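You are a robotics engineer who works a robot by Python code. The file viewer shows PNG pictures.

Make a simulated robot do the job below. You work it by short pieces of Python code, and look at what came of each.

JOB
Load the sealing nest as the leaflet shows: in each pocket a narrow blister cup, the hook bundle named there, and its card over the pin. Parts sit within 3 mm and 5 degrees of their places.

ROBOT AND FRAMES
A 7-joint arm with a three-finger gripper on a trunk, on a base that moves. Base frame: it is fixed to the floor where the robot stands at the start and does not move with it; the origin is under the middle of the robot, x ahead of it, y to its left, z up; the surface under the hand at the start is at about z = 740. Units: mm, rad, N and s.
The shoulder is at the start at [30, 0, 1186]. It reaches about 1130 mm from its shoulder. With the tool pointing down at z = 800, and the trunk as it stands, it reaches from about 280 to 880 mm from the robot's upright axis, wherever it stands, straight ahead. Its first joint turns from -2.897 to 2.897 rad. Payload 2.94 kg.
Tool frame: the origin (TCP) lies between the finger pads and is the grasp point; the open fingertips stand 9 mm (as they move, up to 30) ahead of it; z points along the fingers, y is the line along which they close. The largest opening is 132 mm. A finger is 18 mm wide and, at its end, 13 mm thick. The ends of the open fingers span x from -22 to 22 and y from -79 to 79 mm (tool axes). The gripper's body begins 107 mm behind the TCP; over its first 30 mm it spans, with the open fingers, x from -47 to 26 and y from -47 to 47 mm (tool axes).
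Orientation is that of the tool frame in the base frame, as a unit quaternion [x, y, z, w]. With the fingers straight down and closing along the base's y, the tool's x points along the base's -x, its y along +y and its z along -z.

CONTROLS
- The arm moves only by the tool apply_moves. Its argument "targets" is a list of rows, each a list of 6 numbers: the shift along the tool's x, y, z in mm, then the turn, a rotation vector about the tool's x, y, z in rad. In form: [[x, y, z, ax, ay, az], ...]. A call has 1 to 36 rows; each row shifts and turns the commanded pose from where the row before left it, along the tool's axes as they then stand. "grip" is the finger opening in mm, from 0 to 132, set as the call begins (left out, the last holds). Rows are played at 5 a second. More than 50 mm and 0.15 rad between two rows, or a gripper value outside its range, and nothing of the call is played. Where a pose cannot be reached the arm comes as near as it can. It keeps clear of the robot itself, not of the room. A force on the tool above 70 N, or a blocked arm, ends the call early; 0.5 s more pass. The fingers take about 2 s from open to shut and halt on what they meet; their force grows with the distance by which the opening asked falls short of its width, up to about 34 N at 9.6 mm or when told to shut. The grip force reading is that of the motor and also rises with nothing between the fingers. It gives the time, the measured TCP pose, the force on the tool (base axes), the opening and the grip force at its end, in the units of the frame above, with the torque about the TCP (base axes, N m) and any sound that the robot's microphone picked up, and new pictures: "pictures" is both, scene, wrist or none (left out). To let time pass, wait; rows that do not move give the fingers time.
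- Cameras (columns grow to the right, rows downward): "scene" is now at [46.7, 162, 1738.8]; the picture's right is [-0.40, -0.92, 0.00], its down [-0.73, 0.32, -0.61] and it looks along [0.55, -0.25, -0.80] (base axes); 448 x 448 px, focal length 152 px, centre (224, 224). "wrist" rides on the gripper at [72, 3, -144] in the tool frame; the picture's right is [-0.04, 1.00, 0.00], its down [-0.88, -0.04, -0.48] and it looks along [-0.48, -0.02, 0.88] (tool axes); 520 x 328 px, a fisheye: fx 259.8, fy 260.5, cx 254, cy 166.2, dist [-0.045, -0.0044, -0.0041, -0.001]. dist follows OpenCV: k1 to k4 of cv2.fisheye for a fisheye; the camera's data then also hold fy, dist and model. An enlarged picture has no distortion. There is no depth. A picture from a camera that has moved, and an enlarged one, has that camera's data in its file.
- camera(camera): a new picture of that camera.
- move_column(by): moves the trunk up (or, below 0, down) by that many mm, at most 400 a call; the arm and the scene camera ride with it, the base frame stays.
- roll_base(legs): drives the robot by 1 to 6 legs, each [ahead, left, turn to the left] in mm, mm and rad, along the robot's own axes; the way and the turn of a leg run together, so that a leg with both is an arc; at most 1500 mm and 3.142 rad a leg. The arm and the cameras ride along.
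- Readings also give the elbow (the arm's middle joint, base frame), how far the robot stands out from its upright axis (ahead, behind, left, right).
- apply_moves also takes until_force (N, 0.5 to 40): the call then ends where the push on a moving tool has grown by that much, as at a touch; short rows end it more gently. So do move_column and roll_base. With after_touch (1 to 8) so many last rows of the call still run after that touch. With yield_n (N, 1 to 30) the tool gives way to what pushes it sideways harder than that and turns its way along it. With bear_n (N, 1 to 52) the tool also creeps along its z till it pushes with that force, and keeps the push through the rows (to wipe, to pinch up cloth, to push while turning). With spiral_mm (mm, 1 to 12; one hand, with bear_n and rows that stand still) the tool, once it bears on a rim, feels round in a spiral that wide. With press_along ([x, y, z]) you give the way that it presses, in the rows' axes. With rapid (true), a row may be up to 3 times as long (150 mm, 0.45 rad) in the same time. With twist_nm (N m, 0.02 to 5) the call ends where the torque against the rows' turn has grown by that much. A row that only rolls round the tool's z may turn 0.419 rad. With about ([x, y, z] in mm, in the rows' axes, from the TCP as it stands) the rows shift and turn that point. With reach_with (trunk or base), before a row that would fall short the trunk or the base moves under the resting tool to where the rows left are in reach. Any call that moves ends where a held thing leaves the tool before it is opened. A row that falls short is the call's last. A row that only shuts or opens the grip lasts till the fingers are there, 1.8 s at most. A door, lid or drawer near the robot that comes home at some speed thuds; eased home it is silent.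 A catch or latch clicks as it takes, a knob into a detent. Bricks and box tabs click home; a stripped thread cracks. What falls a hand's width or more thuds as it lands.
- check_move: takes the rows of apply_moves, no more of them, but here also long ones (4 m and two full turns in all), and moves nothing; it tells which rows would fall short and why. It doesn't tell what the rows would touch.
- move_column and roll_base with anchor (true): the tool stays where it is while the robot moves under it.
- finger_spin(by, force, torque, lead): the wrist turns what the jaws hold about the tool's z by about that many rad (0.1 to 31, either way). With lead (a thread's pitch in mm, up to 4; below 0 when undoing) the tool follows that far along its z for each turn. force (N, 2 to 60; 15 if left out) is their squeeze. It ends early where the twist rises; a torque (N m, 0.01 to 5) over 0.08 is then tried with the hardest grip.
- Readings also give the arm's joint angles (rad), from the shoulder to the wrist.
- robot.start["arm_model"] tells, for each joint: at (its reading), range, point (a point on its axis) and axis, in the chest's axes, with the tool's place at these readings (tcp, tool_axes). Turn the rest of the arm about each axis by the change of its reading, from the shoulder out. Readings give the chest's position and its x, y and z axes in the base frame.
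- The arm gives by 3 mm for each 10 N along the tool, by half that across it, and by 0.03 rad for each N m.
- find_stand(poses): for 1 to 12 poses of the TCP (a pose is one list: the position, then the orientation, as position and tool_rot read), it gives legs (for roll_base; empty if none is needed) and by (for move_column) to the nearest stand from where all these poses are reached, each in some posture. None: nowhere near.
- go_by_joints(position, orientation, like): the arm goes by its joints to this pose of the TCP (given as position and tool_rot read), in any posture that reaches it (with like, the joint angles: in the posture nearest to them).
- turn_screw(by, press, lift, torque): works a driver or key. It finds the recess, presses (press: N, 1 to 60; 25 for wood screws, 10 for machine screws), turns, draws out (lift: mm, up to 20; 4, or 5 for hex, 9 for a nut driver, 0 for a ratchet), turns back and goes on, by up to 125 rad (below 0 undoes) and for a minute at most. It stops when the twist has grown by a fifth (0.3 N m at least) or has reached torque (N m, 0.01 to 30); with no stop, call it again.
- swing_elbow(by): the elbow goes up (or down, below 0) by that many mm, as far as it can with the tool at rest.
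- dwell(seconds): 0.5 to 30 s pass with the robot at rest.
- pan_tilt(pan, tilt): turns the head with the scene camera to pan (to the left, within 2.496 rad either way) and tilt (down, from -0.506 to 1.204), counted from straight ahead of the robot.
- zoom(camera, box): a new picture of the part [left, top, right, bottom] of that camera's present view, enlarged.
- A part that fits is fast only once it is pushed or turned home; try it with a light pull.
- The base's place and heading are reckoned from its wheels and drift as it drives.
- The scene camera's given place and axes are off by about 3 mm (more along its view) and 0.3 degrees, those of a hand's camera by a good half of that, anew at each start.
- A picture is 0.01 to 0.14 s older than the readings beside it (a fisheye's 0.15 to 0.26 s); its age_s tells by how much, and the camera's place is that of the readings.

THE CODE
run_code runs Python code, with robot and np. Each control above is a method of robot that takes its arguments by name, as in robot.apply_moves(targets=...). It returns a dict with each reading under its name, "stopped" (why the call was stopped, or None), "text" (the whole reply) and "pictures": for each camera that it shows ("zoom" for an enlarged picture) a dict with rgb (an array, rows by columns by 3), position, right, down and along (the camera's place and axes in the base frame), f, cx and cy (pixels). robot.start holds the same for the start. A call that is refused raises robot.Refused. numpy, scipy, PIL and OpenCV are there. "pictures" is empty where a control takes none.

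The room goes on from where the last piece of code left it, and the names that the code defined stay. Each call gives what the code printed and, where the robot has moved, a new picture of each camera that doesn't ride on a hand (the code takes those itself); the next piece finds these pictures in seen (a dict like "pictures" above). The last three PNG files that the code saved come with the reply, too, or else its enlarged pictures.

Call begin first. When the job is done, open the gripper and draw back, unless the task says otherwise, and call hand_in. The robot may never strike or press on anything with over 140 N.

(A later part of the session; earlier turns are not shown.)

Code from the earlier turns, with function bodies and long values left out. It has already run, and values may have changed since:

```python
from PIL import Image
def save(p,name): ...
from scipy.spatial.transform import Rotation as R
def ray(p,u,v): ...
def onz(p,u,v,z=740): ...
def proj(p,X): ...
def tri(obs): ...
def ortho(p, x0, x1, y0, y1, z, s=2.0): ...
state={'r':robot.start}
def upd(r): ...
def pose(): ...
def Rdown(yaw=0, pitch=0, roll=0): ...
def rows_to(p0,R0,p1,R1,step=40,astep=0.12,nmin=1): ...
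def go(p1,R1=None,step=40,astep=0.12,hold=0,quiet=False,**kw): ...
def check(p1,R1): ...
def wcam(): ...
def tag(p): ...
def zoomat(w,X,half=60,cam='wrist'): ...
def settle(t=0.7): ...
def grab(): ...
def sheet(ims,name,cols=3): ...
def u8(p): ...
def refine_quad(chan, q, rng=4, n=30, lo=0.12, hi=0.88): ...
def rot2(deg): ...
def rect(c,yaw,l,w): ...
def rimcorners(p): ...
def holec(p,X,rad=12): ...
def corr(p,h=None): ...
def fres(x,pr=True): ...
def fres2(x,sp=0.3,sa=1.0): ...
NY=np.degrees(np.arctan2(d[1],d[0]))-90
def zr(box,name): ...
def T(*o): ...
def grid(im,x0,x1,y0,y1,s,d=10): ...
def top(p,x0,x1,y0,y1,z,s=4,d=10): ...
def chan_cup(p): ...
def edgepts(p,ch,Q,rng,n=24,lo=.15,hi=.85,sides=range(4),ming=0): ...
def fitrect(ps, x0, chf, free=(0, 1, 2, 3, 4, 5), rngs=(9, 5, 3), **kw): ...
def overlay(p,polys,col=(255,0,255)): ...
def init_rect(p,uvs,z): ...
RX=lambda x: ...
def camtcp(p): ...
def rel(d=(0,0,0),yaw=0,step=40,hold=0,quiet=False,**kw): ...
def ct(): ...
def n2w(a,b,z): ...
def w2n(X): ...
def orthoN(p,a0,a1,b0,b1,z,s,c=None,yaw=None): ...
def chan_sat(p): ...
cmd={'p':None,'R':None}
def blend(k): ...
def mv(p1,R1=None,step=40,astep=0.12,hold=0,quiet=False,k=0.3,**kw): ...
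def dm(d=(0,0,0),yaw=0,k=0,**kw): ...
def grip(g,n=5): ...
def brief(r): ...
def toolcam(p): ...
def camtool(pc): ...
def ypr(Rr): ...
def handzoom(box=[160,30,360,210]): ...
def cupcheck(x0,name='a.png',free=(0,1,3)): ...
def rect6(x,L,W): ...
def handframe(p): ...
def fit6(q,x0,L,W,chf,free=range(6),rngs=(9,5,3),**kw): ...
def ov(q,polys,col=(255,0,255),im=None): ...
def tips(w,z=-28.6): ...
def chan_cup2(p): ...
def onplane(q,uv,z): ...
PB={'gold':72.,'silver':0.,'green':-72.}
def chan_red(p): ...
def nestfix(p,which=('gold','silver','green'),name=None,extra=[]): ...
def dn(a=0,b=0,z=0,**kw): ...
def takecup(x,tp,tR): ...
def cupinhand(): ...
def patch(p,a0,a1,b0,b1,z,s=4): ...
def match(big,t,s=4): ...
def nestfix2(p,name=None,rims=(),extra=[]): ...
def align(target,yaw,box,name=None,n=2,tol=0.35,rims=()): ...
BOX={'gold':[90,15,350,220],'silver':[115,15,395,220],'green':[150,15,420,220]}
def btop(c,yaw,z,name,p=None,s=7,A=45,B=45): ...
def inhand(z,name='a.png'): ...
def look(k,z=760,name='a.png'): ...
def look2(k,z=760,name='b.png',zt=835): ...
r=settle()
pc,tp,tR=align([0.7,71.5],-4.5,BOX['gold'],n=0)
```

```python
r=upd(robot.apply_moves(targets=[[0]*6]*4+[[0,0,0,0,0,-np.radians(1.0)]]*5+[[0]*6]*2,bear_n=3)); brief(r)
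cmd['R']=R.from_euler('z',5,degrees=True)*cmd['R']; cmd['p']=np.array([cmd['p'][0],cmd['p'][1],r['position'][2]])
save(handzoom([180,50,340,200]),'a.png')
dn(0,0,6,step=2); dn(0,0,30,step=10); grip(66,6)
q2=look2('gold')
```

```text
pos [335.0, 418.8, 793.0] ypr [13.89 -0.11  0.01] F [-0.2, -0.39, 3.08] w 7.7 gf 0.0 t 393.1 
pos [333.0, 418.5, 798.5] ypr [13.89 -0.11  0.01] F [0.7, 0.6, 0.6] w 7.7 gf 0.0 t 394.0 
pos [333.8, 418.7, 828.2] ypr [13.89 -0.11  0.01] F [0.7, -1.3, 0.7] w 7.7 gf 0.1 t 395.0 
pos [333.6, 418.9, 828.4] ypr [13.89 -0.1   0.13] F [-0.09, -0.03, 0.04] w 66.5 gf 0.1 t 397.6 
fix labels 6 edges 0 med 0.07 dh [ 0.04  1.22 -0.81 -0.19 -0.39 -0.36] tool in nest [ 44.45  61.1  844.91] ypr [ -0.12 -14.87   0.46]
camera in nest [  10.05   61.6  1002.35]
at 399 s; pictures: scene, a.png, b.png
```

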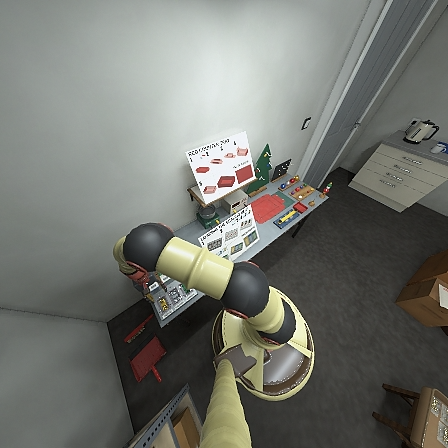

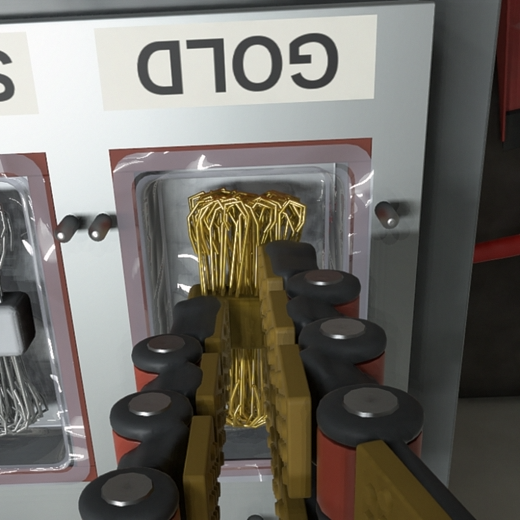

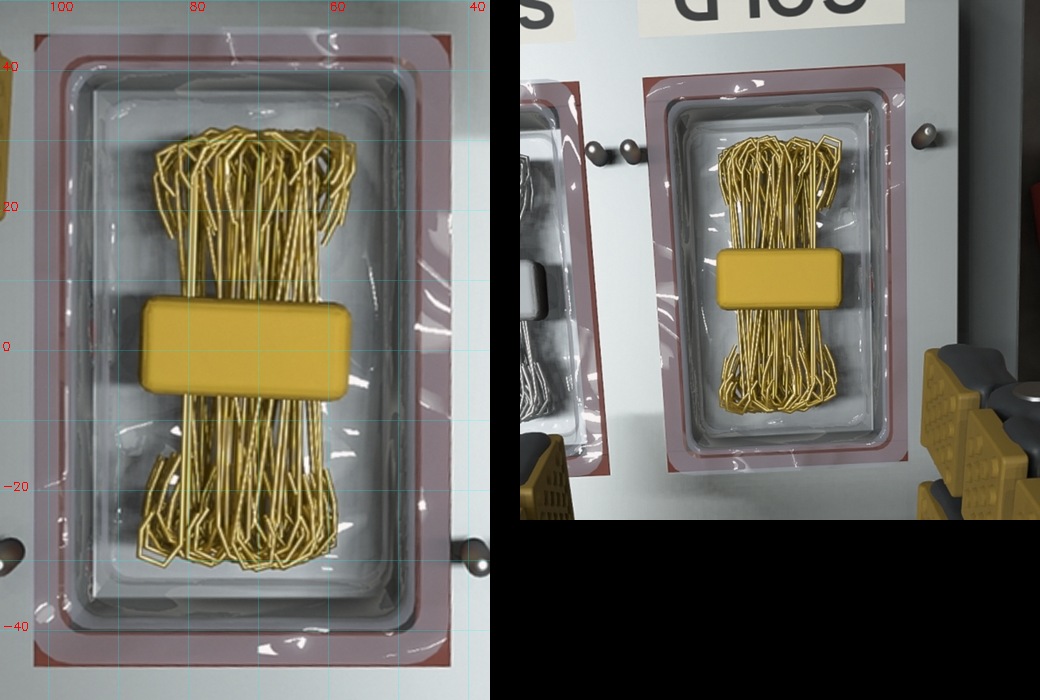

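```python
CARD={'silver':np.r_[n2w(169.7,80.7,756.4),NY,117.6,57.7],'green':np.r_[n2w(169.7,0.7,756.4),NY-1,117.6,57.7],'gold':np.r_[n2w(169.7,-79,756.4),NY+1,117.6,57.7]}
def chan_card(k):
    def f(p):
        im=u8(p).astype(np.float32); r,g,b=im[...,0],im[...,1],im[...,2]
        return {'silver':np.clip(b-r,0,None),'green':np.clip(g-r,0,None),'gold':np.clip((r+g)/2-b-25,0,None)}[k]
    return f
def cardcheck(k,name='a.png'):
    p=handzoom([150,20,370,240]); x=fitrect([p],CARD[k],chan_card(k),free=(0,1,3),rngs=(7,3,2),ming=3,lo=.06,hi=.94)
    pc=corr(p); tp,tR=camtool(pc); d=rot2(x[3]).T@(tp-x[:3]); print('tool in card frame',d,'dyaw',ypr(tR)[0]-x[3],'ypr',ypr(tR))
    im=orthoN(pc,-65,65,-55,55,755.5,6,c=x[:2],yaw=x[3])
    sheet([im,overlay(p,[RX(x)])],name,2); return x,tp,tR,d
mv(n2w(172.5,80.7,840),Rdown(NY),grip=65); mv(n2w(172.5,80.7,797),Rdown(NY),step=10,until_force=4); settle()
x,tp,tR,d=cardcheck('silver')
```

```text
pos [497.8, 468.6, 841.0] ypr [13.55 -0.11  0.01] F [-0.3, 0.4, -0.5] w 65.4 gf 0.1 t 400.9 
pos [498.4, 469.5, 796.4] ypr [13.55 -0.11  0.01] F [1.0, 0.3, -0.4] w 65.4 gf 0.0 t 403.1 
fit [496.34 468.33 756.4   13.76 117.6   57.7 ] n 96 med px 0.22
tool in card frame [ 2.29  1.72 40.34] dyaw -0.17379591542892747 ypr [13.59 -0.05  0.02]
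at 404 s; pictures: scene, a.png
```

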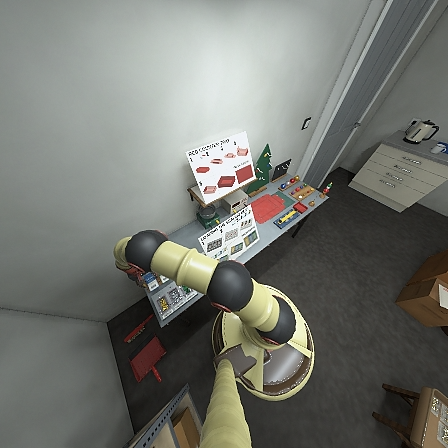

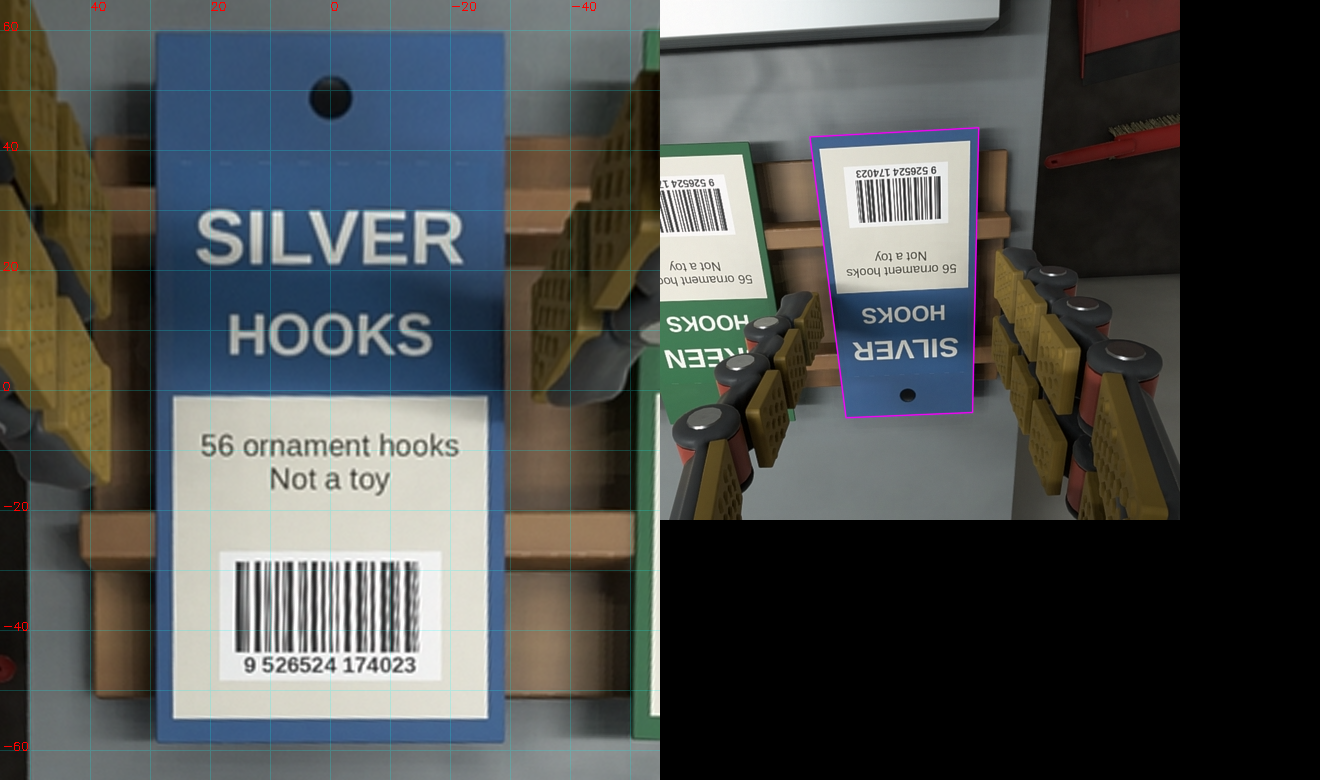

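```python
def cardalign(k,x,d,tR,ta=2.4):
    dm(rot2(x[3])@[ta-d[0],-d[1],0],yaw=x[3]-ypr(tR)[0],quiet=True)
cardalign('silver',x,d,tR); dm([0,0,-6],step=3,until_force=3); settle()
x,tp,tR,d=cardcheck('silver')
cardalign('silver',x,d,tR)
dm([0,0,26.3-d[2]],step=1.5,until_force=3); r=settle(); brief(r)
x,tp,tR,d=cardcheck('silver')
```

```text
pos [500.5, 467.3, 789.4] ypr [14.14 -0.23  0.03] F [-0.4, 0.3, -0.4] w 65.4 gf 0.0 t 405.2 
fit [497.   467.06 756.4   13.75 117.6   57.7 ] n 96 med px 0.21
tool in card frame [ 2.75 -0.6  34.61] dyaw 0.3153617910271169 ypr [14.07 -0.07 -0.02]
pos [498.3, 467.6, 784.7] ypr [13.78 -0.    0.  ] F [0.2, -0.5, 0.7] w 65.4 gf 0.0 t 408.2 STOP stopped in row 6: the force on the tool changed by as much as was asked; the commanded pose now lies on the row's line, as far along as the tool got
pos [497.8, 467.2, 785.0] ypr [13.78  0.23 -0.03] F [0.84, 0.02, -0.01] w 65.4 gf 0.1 t 408.9 
fit [495.88 467.08 756.4   13.76 117.6   57.7 ] n 96 med px 0.17
tool in card frame [ 1.9   0.38 29.15] dyaw 0.01652324363357316 ypr [13.77  0.12 -0.01]
at 409 s; pictures: scene, a.png
```

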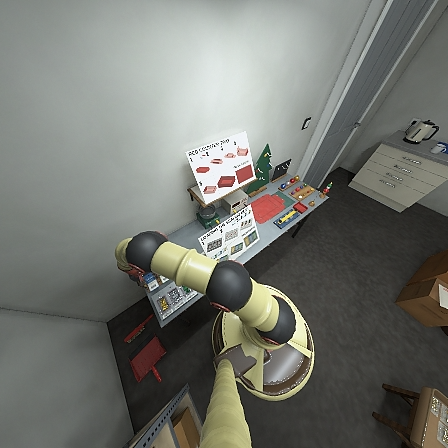

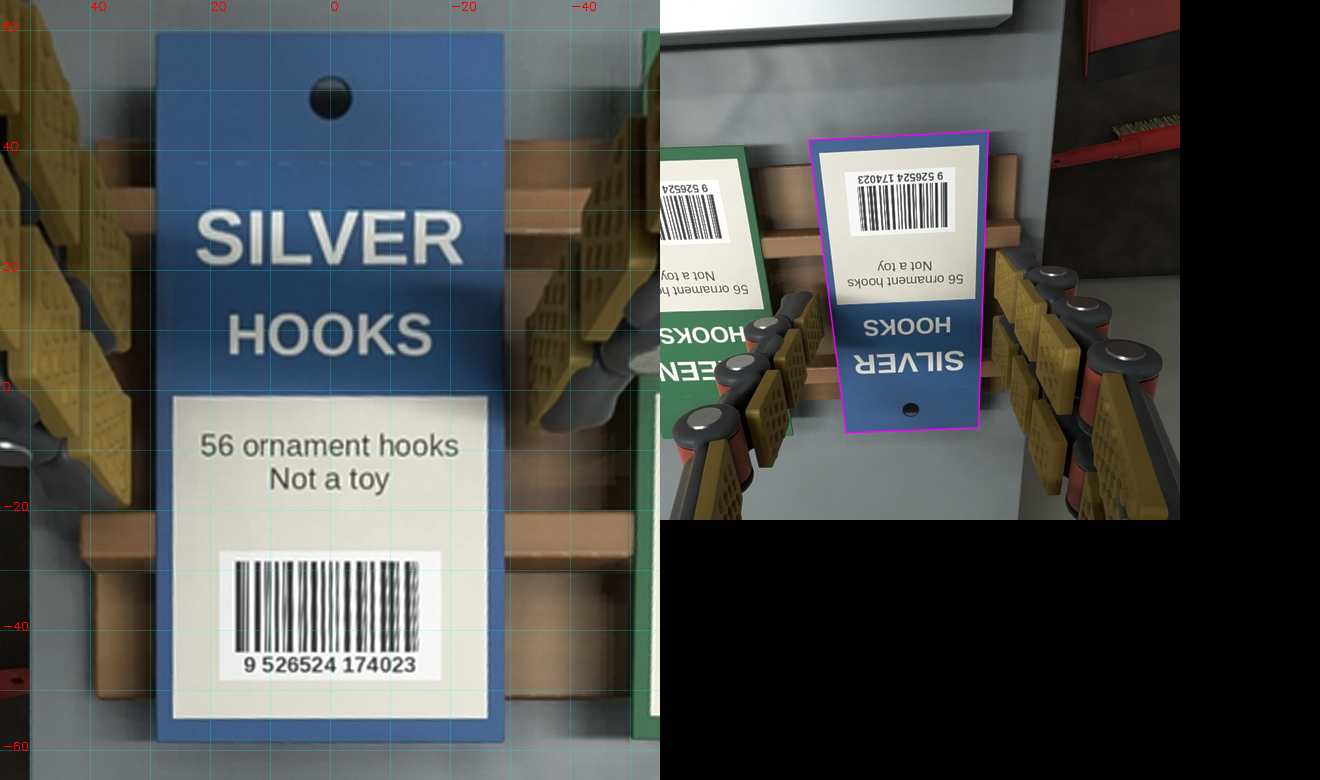

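```python
save(handzoom([280,95,350,200]),'b.png')
dm([0,0,2],step=2,quiet=True); dn(0.7,0,0,quiet=True); settle()
dm([0,0,-5],step=1,until_force=3); r=settle(); brief(r); print(r['moment'])
x,tp,tR,d=cardcheck('silver')
```

```text
pos [500.3, 469.2, 781.8] ypr [13.78  0.11 -0.01] F [0.5, -0.1, -0.2] w 65.4 gf 0.0 t 412.1 
pos [499.9, 469.4, 781.7] ypr [13.78  0.11 -0.01] F [0.02, -0.08, -0.33] w 65.4 gf 0.0 t 412.8 
[0.02, 0.03, 0.03]
fit [496.3  466.52 756.4   13.81 117.6   57.7 ] n 73 med px 0.27
tool in card frame [ 2.81  0.81 24.23] dyaw -0.03949617845928266 ypr [13.77  0.11  0.11]
at 413 s; pictures: scene, b.png, a.png
```

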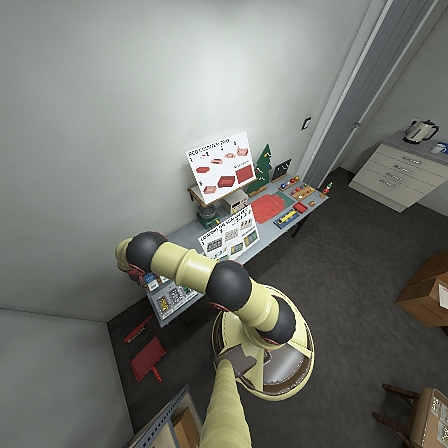

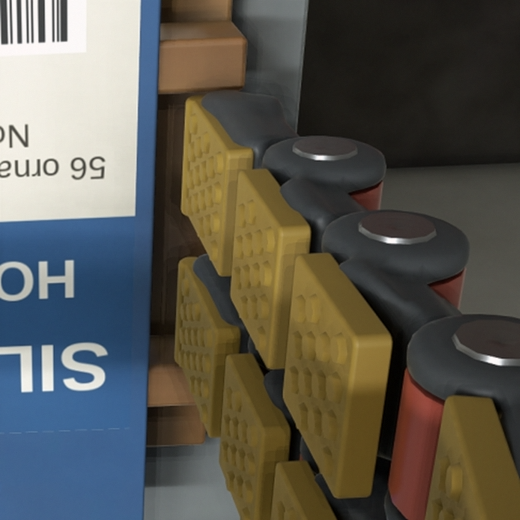

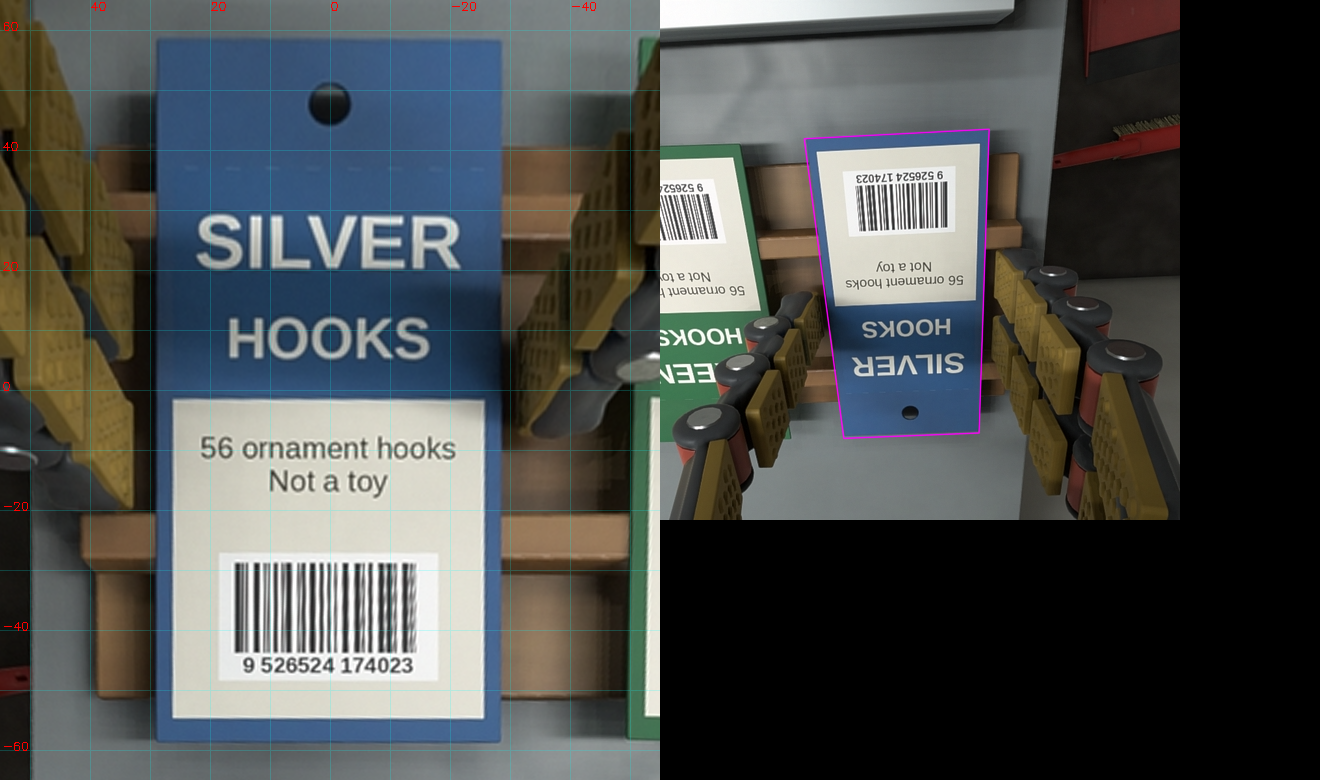

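```python
def cardhand(k,x0,free=(0,1,2,3),name='a.png'):
    p=handzoom([165,35,355,225]); q=handframe(p)
    xh=fit6(q,x0,117.7,57.8,chan_card(k),free=free,rngs=(7,3,2),ming=3,lo=.05,hi=.95)
    if name: Image.fromarray(ov(q,[rect6(xh,117.7,57.8)])).save(name)
    return xh
dn(0,-0.6,0,quiet=True); settle()
xh=cardhand('silver',[-2.8,0,-26,0,0,0])
grip(55.7,7); r=settle(); brief(r)
xh=cardhand('silver',xh,name='b.png')
dm([0,0,12],step=3,until_force=4); r=settle(); brief(r)
xh=cardhand('silver',xh,free=range(6),name='c.png')
```

```text
fit6 [ -2.53   0.27 -25.92  -0.05   0.     0.  ] n 96 med px 0.13
pos [498.5, 467.6, 782.2] ypr [13.78  0.23 -0.03] F [0.16, 0.13, 0.01] w 57.6 gf 4.8 t 416.3 
pos [498.5, 467.6, 782.2] ypr [13.78  0.23 -0.03] F [-0.17, -0.13, -0.25] w 57.6 gf 5.3 t 417.0 
fit6 [ -2.24  -0.08 -25.74  -0.05   0.     0.  ] n 96 med px 0.17
pos [500.1, 468.8, 794.1] ypr [13.78  0.23 -0.03] F [-0.8, -0.6, -0.3] w 57.6 gf 4.8 t 418.3 
pos [500.6, 468.8, 794.3] ypr [13.78  0.23 -0.03] F [0.15, -0.13, 0.37] w 57.6 gf 4.8 t 419.0 
fit6 [ -2.2   -0.11 -26.19  -0.04  -0.45   0.16] n 96 med px 0.06
at 419 s; pictures: scene, a.png, b.png, c.png
```

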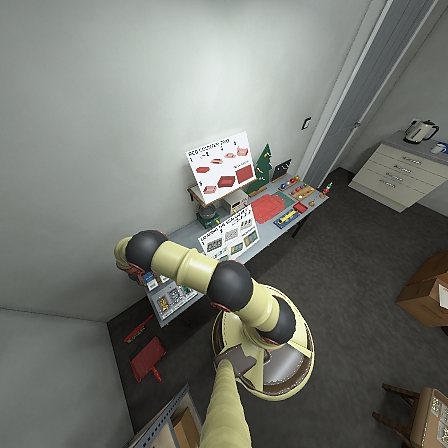

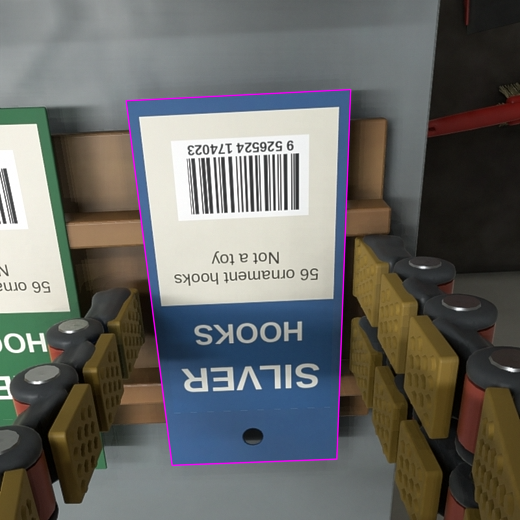

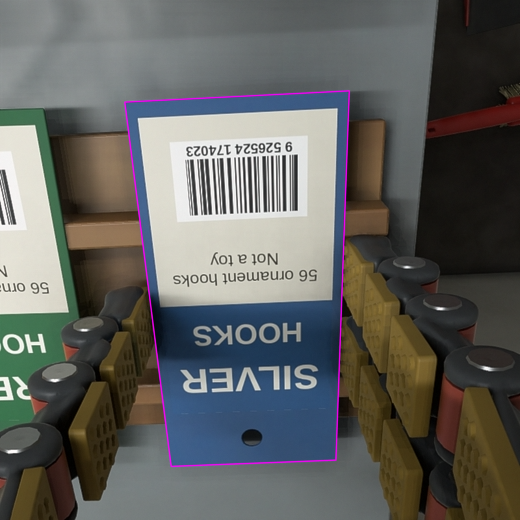

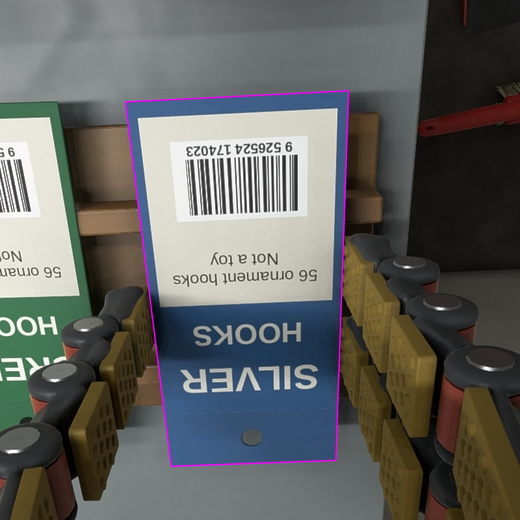

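```python
def holeof(xh): return xh[:3]+R.from_euler('ZYX',xh[3:6],degrees=True).apply([47.9,0,0])
def hole_meas(xh):
    q=handframe(handzoom([235,165,275,205])); Hh=holeof(xh)
    im=orthoN(q,Hh[0]-8,Hh[0]+8,-8,8,Hh[2],25,c=[0,0],yaw=0); return im
hh=holeof(xh); print('hole in hand',hh)
dm([0,0,45],step=12,quiet=True)
tgt=[59.9-hh[0],0-hh[1]]
mv(n2w(tgt[0],tgt[1],838),Rdown(NY-xh[3]),step=25); mv(n2w(tgt[0],tgt[1],812),Rdown(NY-xh[3]),step=8,until_force=3)
pc,tp,tR=align(tgt,-xh[3],BOX['silver'],n=3,tol=.3)
xh=cardhand('silver',xh,free=range(6),name='a.png')
save(handzoom([230,160,280,210]),'b.png')
```

```text
hole in hand [ 45.69  -0.15 -25.82]
pos [364.3, 355.0, 838.2] ypr [13.78  0.23 -0.03] F [0.2, -0.6, 0.2] w 57.6 gf 5.1 t 422.5 
pos [363.2, 353.7, 812.2] ypr [13.89 -0.01 -0.11] F [0.2, 0.2, -0.4] w 57.6 gf 4.9 t 424.0 
fix labels 6 edges 0 med 0.08 dh [-0.67 -0.29 -0.01  0.1  -0.64  0.24] tool in nest [ 13.55   1.02 812.17] ypr [ 0.06  0.08 -0.03]
fix labels 6 edges 0 med 0.11 dh [-0.03 -1.67  0.42  0.19 -0.01 -1.04] tool in nest [ 14.71   0.21 811.5 ] ypr [ 0.05  0.13 -0.01]
fix labels 6 edges 0 med 0.04 dh [ 0.    0.38 -0.15 -0.1   0.21 -0.48] tool in nest [ 13.95  -0.02 811.46] ypr [ 0.05 -0.04 -0.11]
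fit6 [ -2.27  -0.12 -26.01  -0.03  -0.36   0.13] n 96 med px 0.1
at 427 s; pictures: scene, a.png, b.png
```

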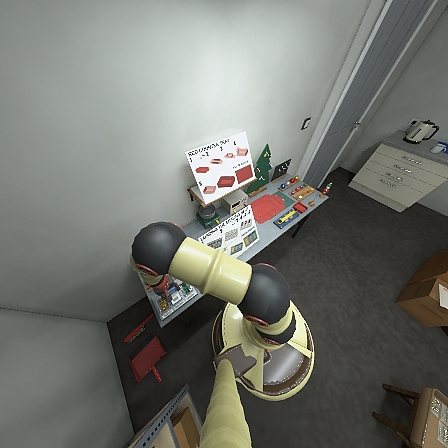

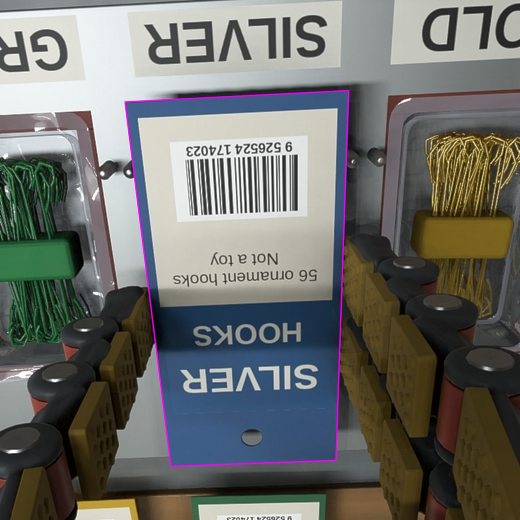

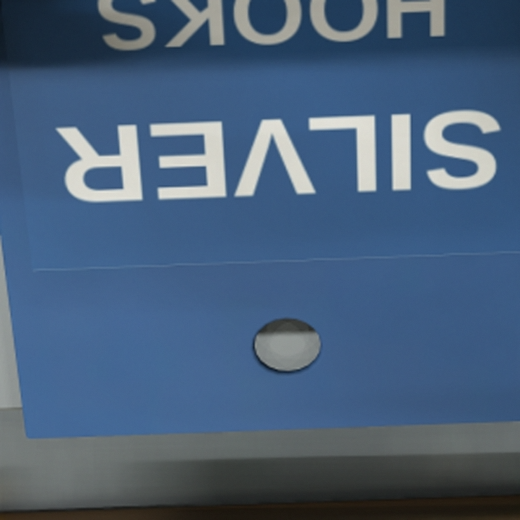

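```python
dn(0.2,0.1,-5.5,step=1.5,until_force=3)
pc,tp,tR=align(tgt,-xh[3],BOX['silver'],n=1,tol=.45)
a=handzoom([230,160,280,210])
dn(0,0,-4,step=1,until_force=3)
pc,tp,tR=align(tgt,-xh[3],BOX['silver'],n=0); brief(state['r'])
b=handzoom([230,160,280,210]); sheet([a,b],'b.png',2)
xh2=cardhand('silver',xh,free=range(6),name='a.png')
```

```text
pos [364.8, 354.4, 806.9] ypr [13.89 -0.01 -0.11] F [-0.4, -0.8, -0.3] w 57.6 gf 5.2 t 428.2 
fix labels 6 edges 0 med 0.08 dh [ 0.33 -0.75  0.43  0.12  0.42 -2.29] tool in nest [ 14.28  -0.09 806.23] ypr [ 0.05  0.05 -0.03]
pos [364.5, 352.4, 803.5] ypr [13.89 -0.01 -0.11] F [-0.6, 0.3, -0.2] w 57.6 gf 4.9 t 430.1 
fix labels 6 edges 0 med 0.09 dh [ 0.41 -1.04 -0.26  0.27 -0.62  0.96] tool in nest [ 14.37   0.41 802.  ] ypr [0.07 0.05 0.02]
pos [364.6, 352.3, 803.7] ypr [13.89 -0.01 -0.11] F [0.28, 0.12, -0.23] w 57.6 gf 5.2 t 430.8 
fit6 [ -2.27  -0.11 -26.02  -0.04  -0.35   0.17] n 96 med px 0.07
at 431 s; pictures: scene, b.png, a.png
```

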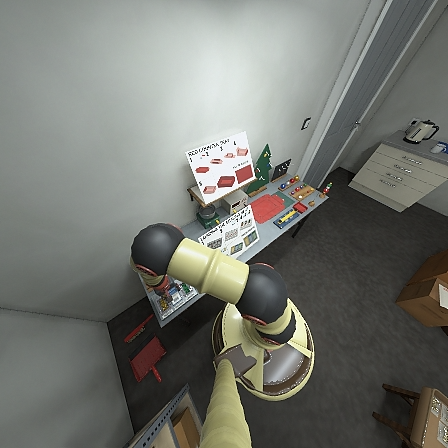

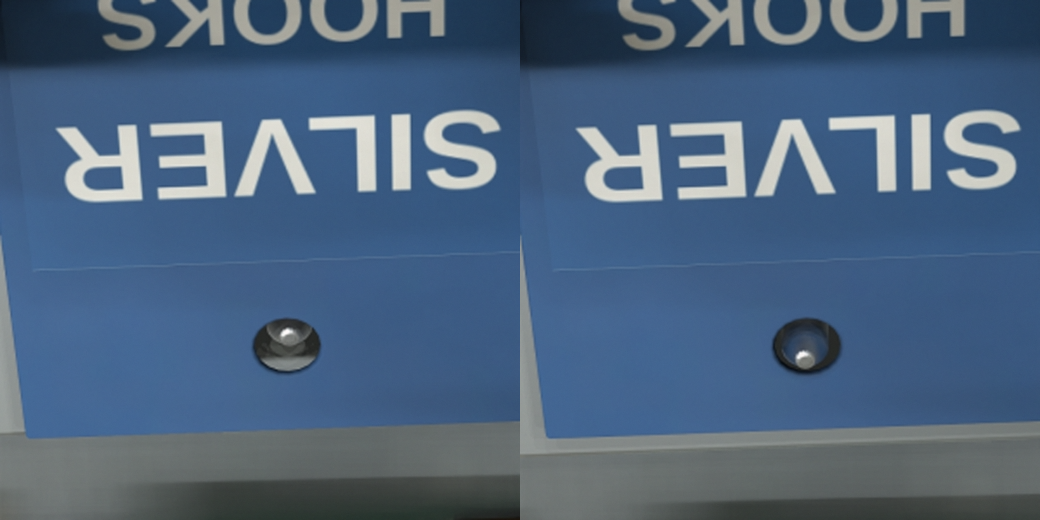

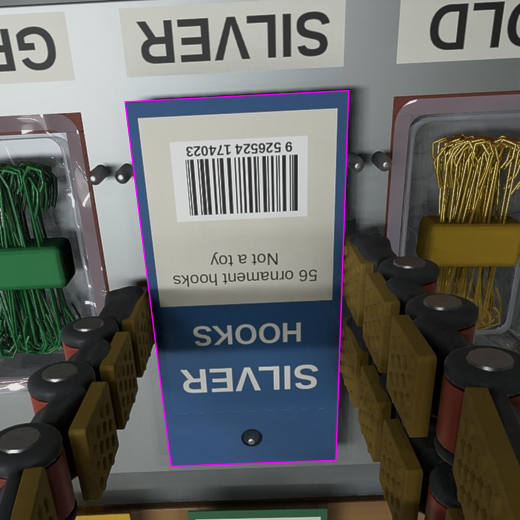

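```python
dn(0,-0.2,-2.3,step=1,until_force=3); r=settle(); brief(r)
grip(62.5,6); dn(0,0,12,step=3); dn(0,0,25,step=10)
def look3(k,name='b.png'):
    b=PB[k]; mv(n2w(55,b*.85,850),Rdown(NY,-15),quiet=True); settle()
    w=tag(wcam()); p=zoomat(w,n2w(-25,0,766),95); pc,tp,tR=nestfix2(p)
    h=zoomat(w,n2w(12,b,768),66); q=dict(h)
    for kk in('position','right','down','along'): q[kk]=pc[kk]
    x=fit6(q,np.r_[n2w(12,b,769.5),NY,0,0],117.7,57.8,chan_card(k),rngs=(8,3,2),ming=3,lo=.05,hi=.95)
    print('card in nest',w2n(x[:3])-[12,b,0],'yaw',x[3]-NY,'tilt',x[4:])
    sheet([orthoN(q,-60,85,b-45,b+45,769.5,5),ov(q,[rect6(x,117.7,57.8)])],name,2); return q
q=look3('silver')
```

```text
pos [365.2, 351.9, 799.7] ypr [13.89 -0.01 -0.11] F [-1.2, -0.1, -0.8] w 57.6 gf 5.2 t 431.9 
pos [365.3, 351.9, 799.6] ypr [13.89 -0.01 -0.11] F [-0.19, -0.02, -0.12] w 57.6 gf 4.6 t 432.6 
pos [365.4, 352.2, 800.1] ypr [13.89 -0.01 -0.11] F [-0.08, -0.06, 0.06] w 62.4 gf 0.1 t 434.3 
pos [365.0, 352.5, 812.4] ypr [13.89 -0.01 -0.11] F [-0.5, 0.4, -0.2] w 62.4 gf 0.0 t 435.5 
pos [364.4, 352.2, 836.4] ypr [13.89 -0.01 -0.11] F [-0.4, 0.8, -1.3] w 62.4 gf 0.1 t 436.5 
fix labels 6 edges 0 med 0.07 dh [ 0.88 -0.09  0.56 -0.11  0.47 -0.72] tool in nest [ 55.45  -0.2  849.54] ypr [ -0.26 -14.93   0.28]
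fit6 [361.4  352.23 768.69  13.75   0.     0.34] n 96 med px 0.07
card in nest [ -0.46  -0.01 768.69] yaw -0.023376795330165123 tilt [0.   0.34]
at 438 s; pictures: scene, b.png
```

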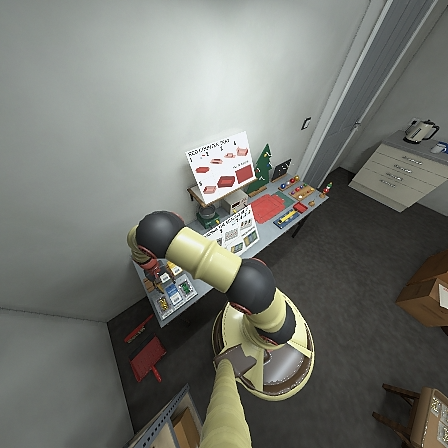

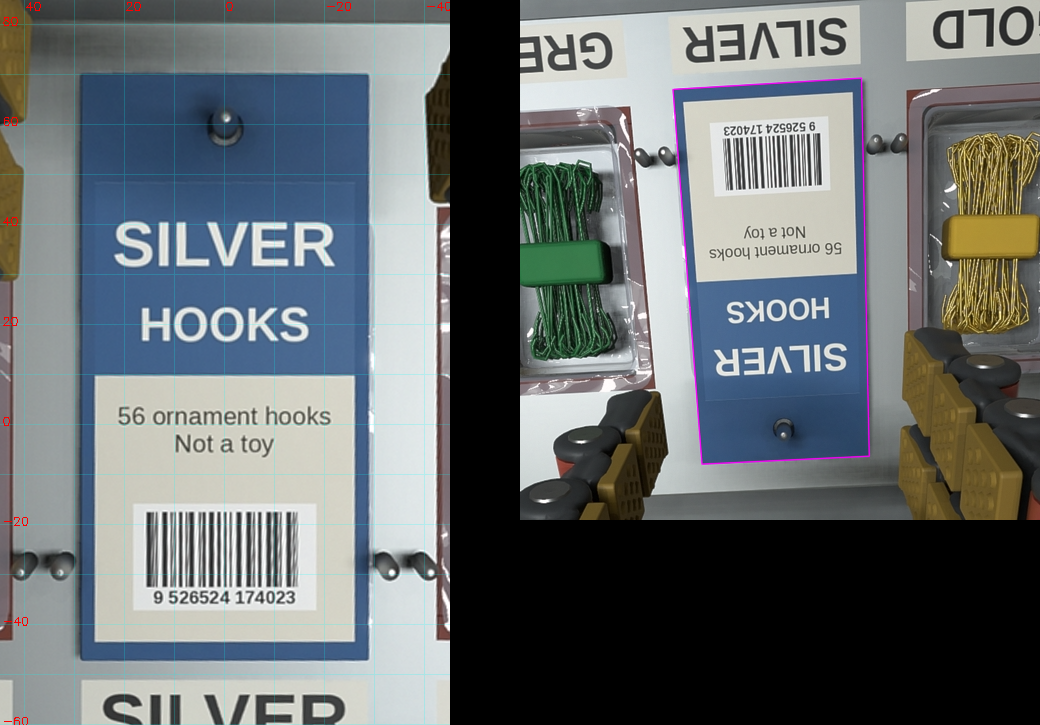

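```python
def overcard(k,x0,name='a.png'):
    p=handzoom([150,20,370,240]); q=handframe(p)
    xh=fit6(q,x0,117.7,57.8,chan_card(k),free=(0,1,2,3),rngs=(9,3,2),ming=3,lo=.05,hi=.95)
    sheet([orthoN(q,-40,40,-55,55,xh[2]-0.9,7,c=[0,0],yaw=0),ov(q,[rect6(xh,117.7,57.8)])],name,2); return xh,q
mv(n2w(172.4,0.7,840),Rdown(NY),grip=65); mv(n2w(172.4,0.7,795),Rdown(NY),step=10,until_force=4); settle()
xh,q=overcard('green',[-2.7,0,-38.6,-1,0,0]); print(ypr(state['r']and pose()[1]))
```

```text
pos [517.0, 390.4, 839.7] ypr [13.55 -0.01 -0.11] F [0.5, 0.0, -0.5] w 65.1 gf 0.0 t 439.4 
pos [517.4, 391.3, 794.4] ypr [13.55  0.01  0.11] F [0.7, 0.3, 0.5] w 65.1 gf 0.1 t 441.6 
fit6 [ -1.81  -0.86 -39.33  -0.87   0.     0.  ] n 96 med px 0.12
[13.55  0.13  0.1 ]
at 442 s; pictures: scene, a.png
```

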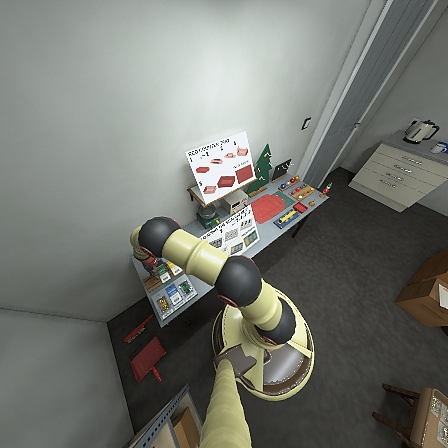

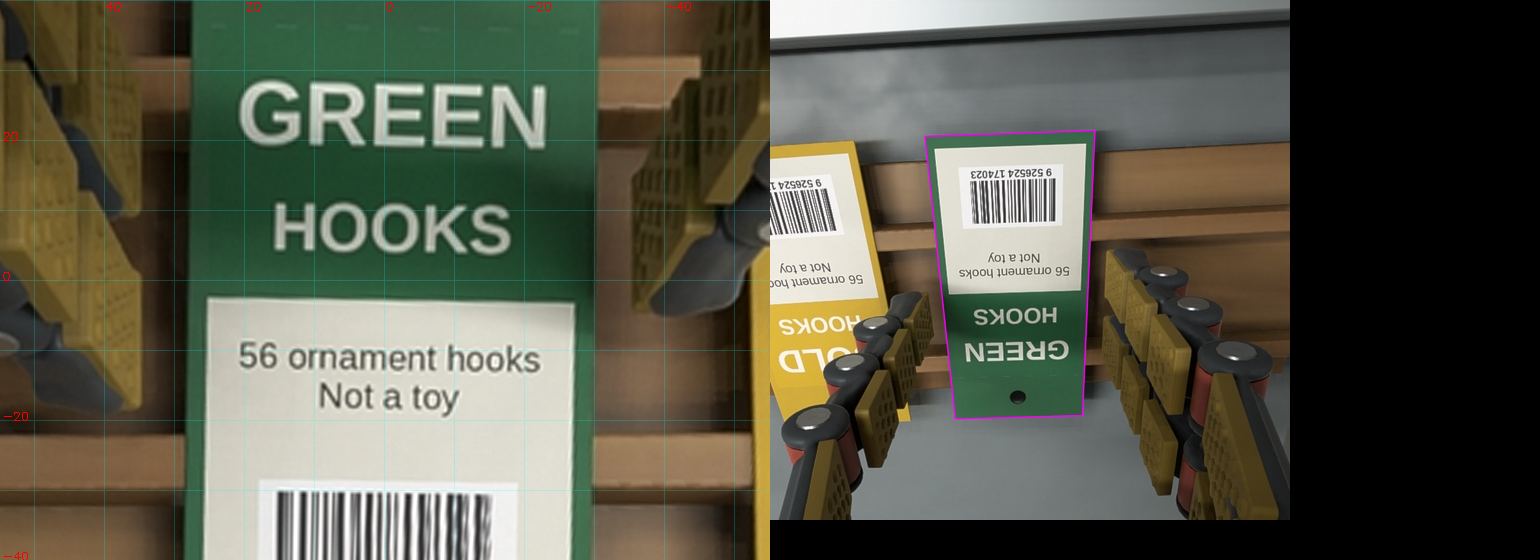

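```python
dn(0.9,-0.86,-6,step=3,until_force=3); settle()
xh,q=overcard('green',xh+[-0.9,0.86,6,0,0,0])
dn(xh[0]+2.7,xh[1],0,quiet=True); dm([0,0,xh[2]+25.9],step=1.2,until_force=3); r=settle(); brief(r)
xh,q=overcard('green',[-2.7,0,-26,xh[3],0,0])
```

```text
pos [518.1, 389.7, 788.3] ypr [13.55  0.13  0.1 ] F [0.4, 0.0, 0.3] w 65.1 gf 0.0 t 443.4 
fit6 [ -2.51  -0.16 -32.95  -0.88   0.     0.  ] n 96 med px 0.13
pos [518.0, 390.0, 782.5] ypr [13.55  0.13  0.1 ] F [0.3, -0.2, -0.1] w 65.1 gf 0.0 t 446.1 
pos [518.0, 390.1, 782.6] ypr [13.55  0.13  0.1 ] F [-0.21, 0.11, 0.16] w 65.1 gf 0.1 t 446.8 
fit6 [ -2.92  -0.25 -25.61  -0.88   0.     0.  ] n 96 med px 0.12
at 447 s; pictures: scene, a.png
```

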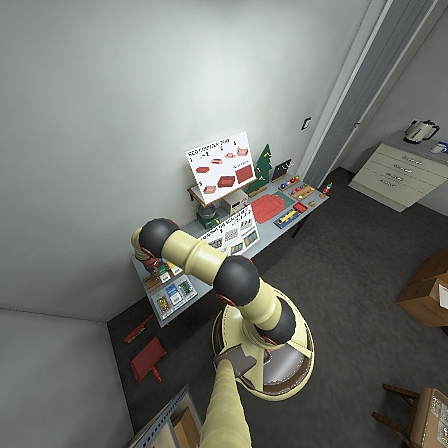

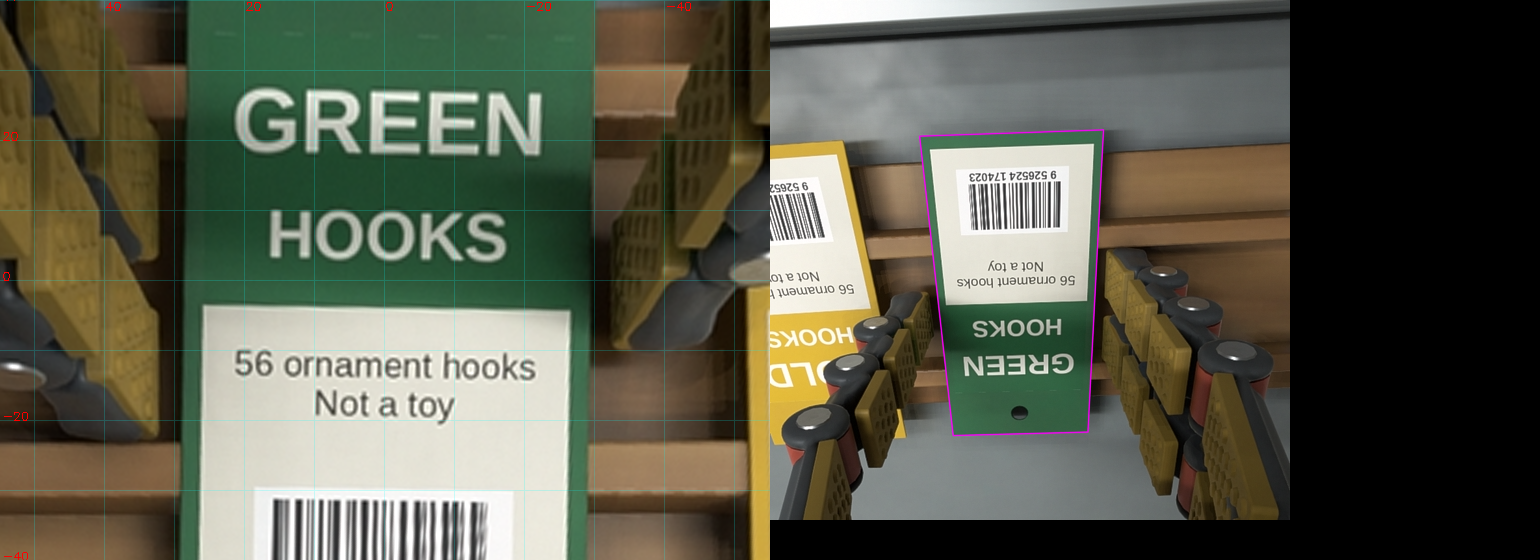

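```python
def takecard(k,xh):
    grip(55.7,7); r=settle(); brief(r)
    dm([0,0,12],step=3,until_force=4); r=settle(); brief(r)
    xh=cardhand(k,[xh[0],0,xh[2],0,0,0],free=range(6),name='c.png')
    assert -28<xh[2]<-23 and abs(xh[4])<2 and abs(xh[5])<2 and r['grip_force']>2
    return xh
def overpin(k,xh):
    hh=holeof(xh); b=PB[k]*71.9/72
    dm([0,0,45],step=12,quiet=True)
    tgt=[60.0-hh[0],b-xh[1]]
    mv(n2w(tgt[0],tgt[1],838),Rdown(NY-xh[3]),step=25); mv(n2w(tgt[0],tgt[1],811),Rdown(NY-xh[3]),step=8,until_force=3)
    pc,tp,tR=align(tgt,-xh[3],BOX[k],n=3,tol=.35)
    dn(0,0,806-tp[2],step=1.5,until_force=3)
    pc,tp,tR=align(tgt,-xh[3],BOX[k],n=1,tol=.45)
    x2=cardhand(k,xh,free=range(6),name='a.png')
    save(handzoom([230,160,280,210]),'b.png'); return tgt,tp
xh=takecard('green',xh)
tgt,tp=overpin('green',xh)
```

```text
pos [518.5, 390.0, 782.6] ypr [13.55 -0.    0.  ] F [-0.07, -0.01, 0.11] w 58.3 gf 7.3 t 449.0 
pos [518.5, 390.0, 782.6] ypr [13.55 -0.    0.  ] F [0.1, -0.13, 0.08] w 58.3 gf 7.1 t 449.7 
pos [519.1, 390.5, 794.5] ypr [13.55 -0.    0.  ] F [0.7, 0.0, -0.4] w 57.8 gf 7.4 t 451.0 
pos [519.1, 390.4, 794.4] ypr [13.55 -0.    0.  ] F [-0.04, -0.33, 0.08] w 57.8 gf 7.2 t 451.7 
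fit6 [ -3.38  -0.1  -25.93  -0.88  -0.43   0.  ] n 96 med px 0.07
pos [382.9, 282.6, 837.2] ypr [14.59  0.38  0.3 ] F [-0.3, 0.9, -0.3] w 57.8 gf 6.8 t 454.7 
pos [382.1, 282.4, 811.5] ypr [14.59 -0.    0.  ] F [-0.4, 0.6, -0.4] w 57.8 gf 6.2 t 456.3 
fix labels 5 edges 0 med 0.02 dh [ 0.09 -0.42 -0.15  0.17 -0.27  1.05] tool in nest [ 14.89 -71.43 810.51] ypr [0.94 0.14 0.02]
fix labels 5 edges 0 med 0.01 dh [ 0.05 -0.48 -0.21  0.2  -0.28  1.05] tool in nest [ 15.3  -71.59 810.83] ypr [0.94 0.14 0.02]
pos [382.6, 283.4, 805.1] ypr [14.59 -0.    0.  ] F [0.5, 0.1, -1.0] w 57.8 gf 6.4 t 459.2 
fix labels 4 edges 0 med 0.04 dh [-0.1  -1.22 -0.18  0.29  0.01 -0.38] tool in nest [ 15.36 -72.2  805.32] ypr [0.92 0.12 0.12]
fit6 [ -3.45  -0.1  -25.78  -0.84  -0.39  -0.09] n 96 med px 0.09
at 460 s; pictures: scene, c.png, a.png, b.png
```

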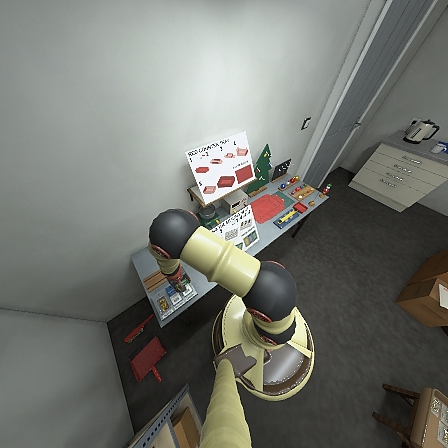

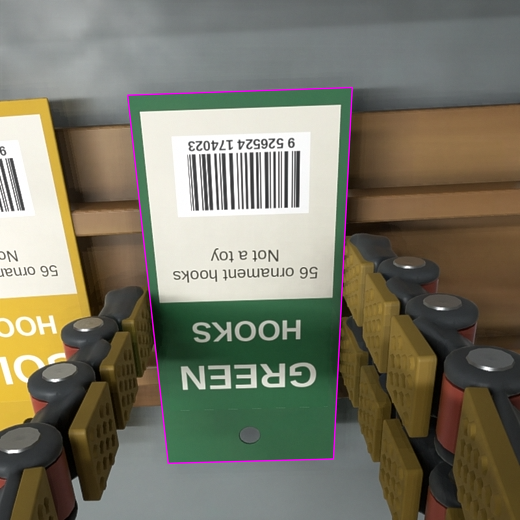

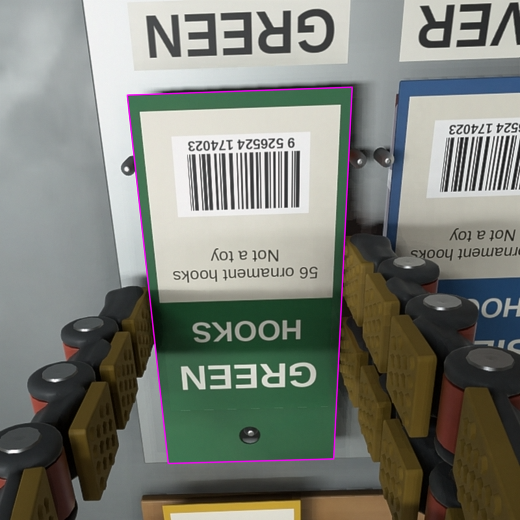

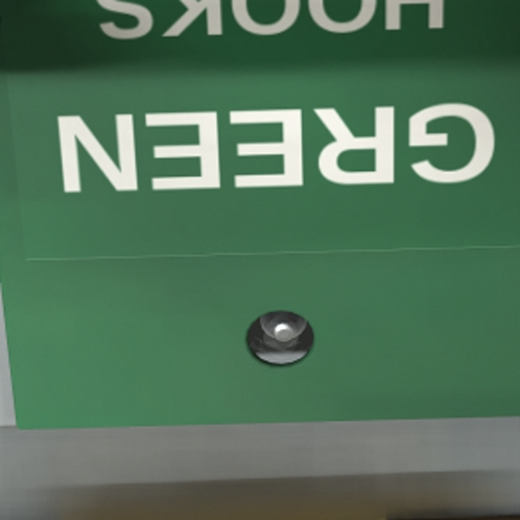

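```python
dn(0,0.3,0,quiet=True); dn(0,0,800.4-tp[2],step=1,until_force=3)
pc,tp,tR=align(tgt,-xh[3],BOX['green'],n=0); brief(state['r'])
x2=cardhand('green',xh,free=range(6),name='a.png'); save(handzoom([230,160,280,210]),'b.png')
```

```text
pos [382.6, 282.7, 800.4] ypr [14.59 -0.    0.  ] F [0.1, -0.1, 0.1] w 57.8 gf 6.8 t 461.6 
fix labels 4 edges 0 med 0.02 dh [ 0.27 -0.2   0.25  0.02  0.08 -0.06] tool in nest [ 15.7  -71.65 800.7 ] ypr [0.92 0.02 0.07]
pos [382.9, 282.6, 800.6] ypr [14.59  0.01  0.11] F [0.44, -0.14, 0.28] w 57.8 gf 7.9 t 462.3 
fit6 [ -3.42  -0.1  -25.81  -0.83  -0.35  -0.07] n 96 med px 0.07
at 462 s; pictures: scene, a.png, b.png
```

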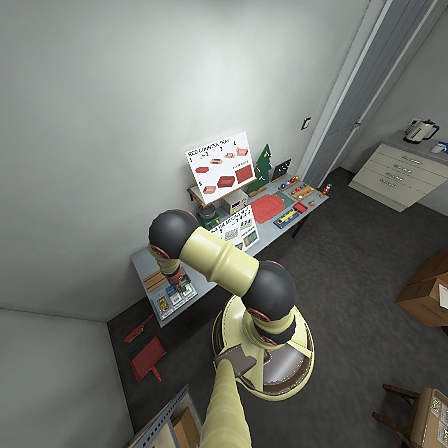

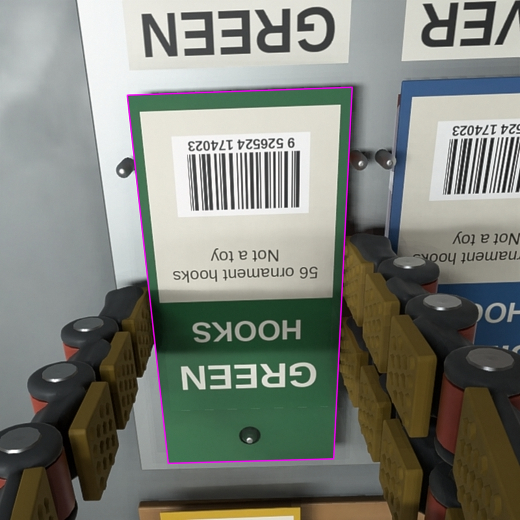

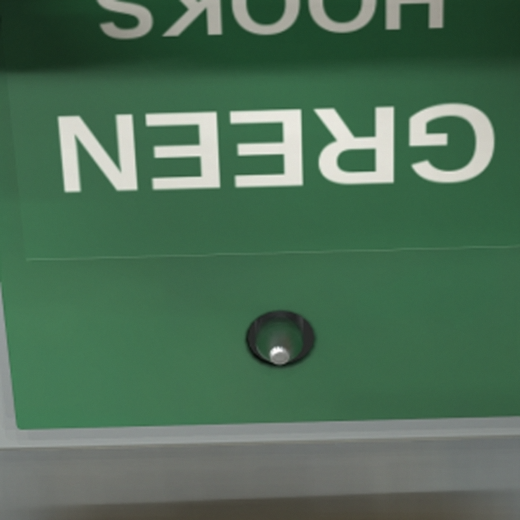

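```python
grip(62.5,6); dn(0,0,12,step=3); dn(0,0,25,step=10)
q=look3('green')
mv(n2w(172.4,-79,840),Rdown(NY),grip=66); mv(n2w(172.4,-79,795),Rdown(NY),step=10,until_force=4); settle()
xh,q=overcard('gold',[-2.7,0,-38.6,1,0,0])
```

```text
pos [382.5, 282.9, 800.6] ypr [14.59 -0.11  0.01] F [-0.01, 0.05, 0.04] w 62.3 gf 0.1 t 464.3 
pos [383.8, 284.1, 815.0] ypr [14.59 -0.    0.  ] F [0.6, -0.5, 0.3] w 62.3 gf 0.1 t 465.4 
pos [383.1, 282.7, 837.5] ypr [14.59 -0.    0.  ] F [0.1, -1.0, -0.3] w 62.3 gf 0.1 t 466.5 
fix labels 6 edges 0 med 0.07 dh [ 0.5  -0.02 -0.16  0.06  0.32 -0.41] tool in nest [ 55.23 -60.43 849.1 ] ypr [  0.29 -15.02   0.19]
fit6 [379.07 282.35 768.15  14.2   -0.11   0.5 ] n 96 med px 0.09
card in nest [  0.06  -0.08 768.15] yaw 0.43225275883196446 tilt [-0.11  0.5 ]
pos [536.6, 313.8, 840.1] ypr [13.9   0.09 -0.24] F [-0.6, -0.2, 1.3] w 65.6 gf 0.0 t 469.4 
pos [535.0, 314.3, 795.2] ypr [13.9   0.09 -0.24] F [-0.2, -0.2, -0.3] w 65.6 gf 0.1 t 471.7 
fit6 [ -1.95  -1.32 -38.67   0.85   0.     0.  ] n 96 med px 0.09
at 472 s; pictures: scene, b.png, a.png
```

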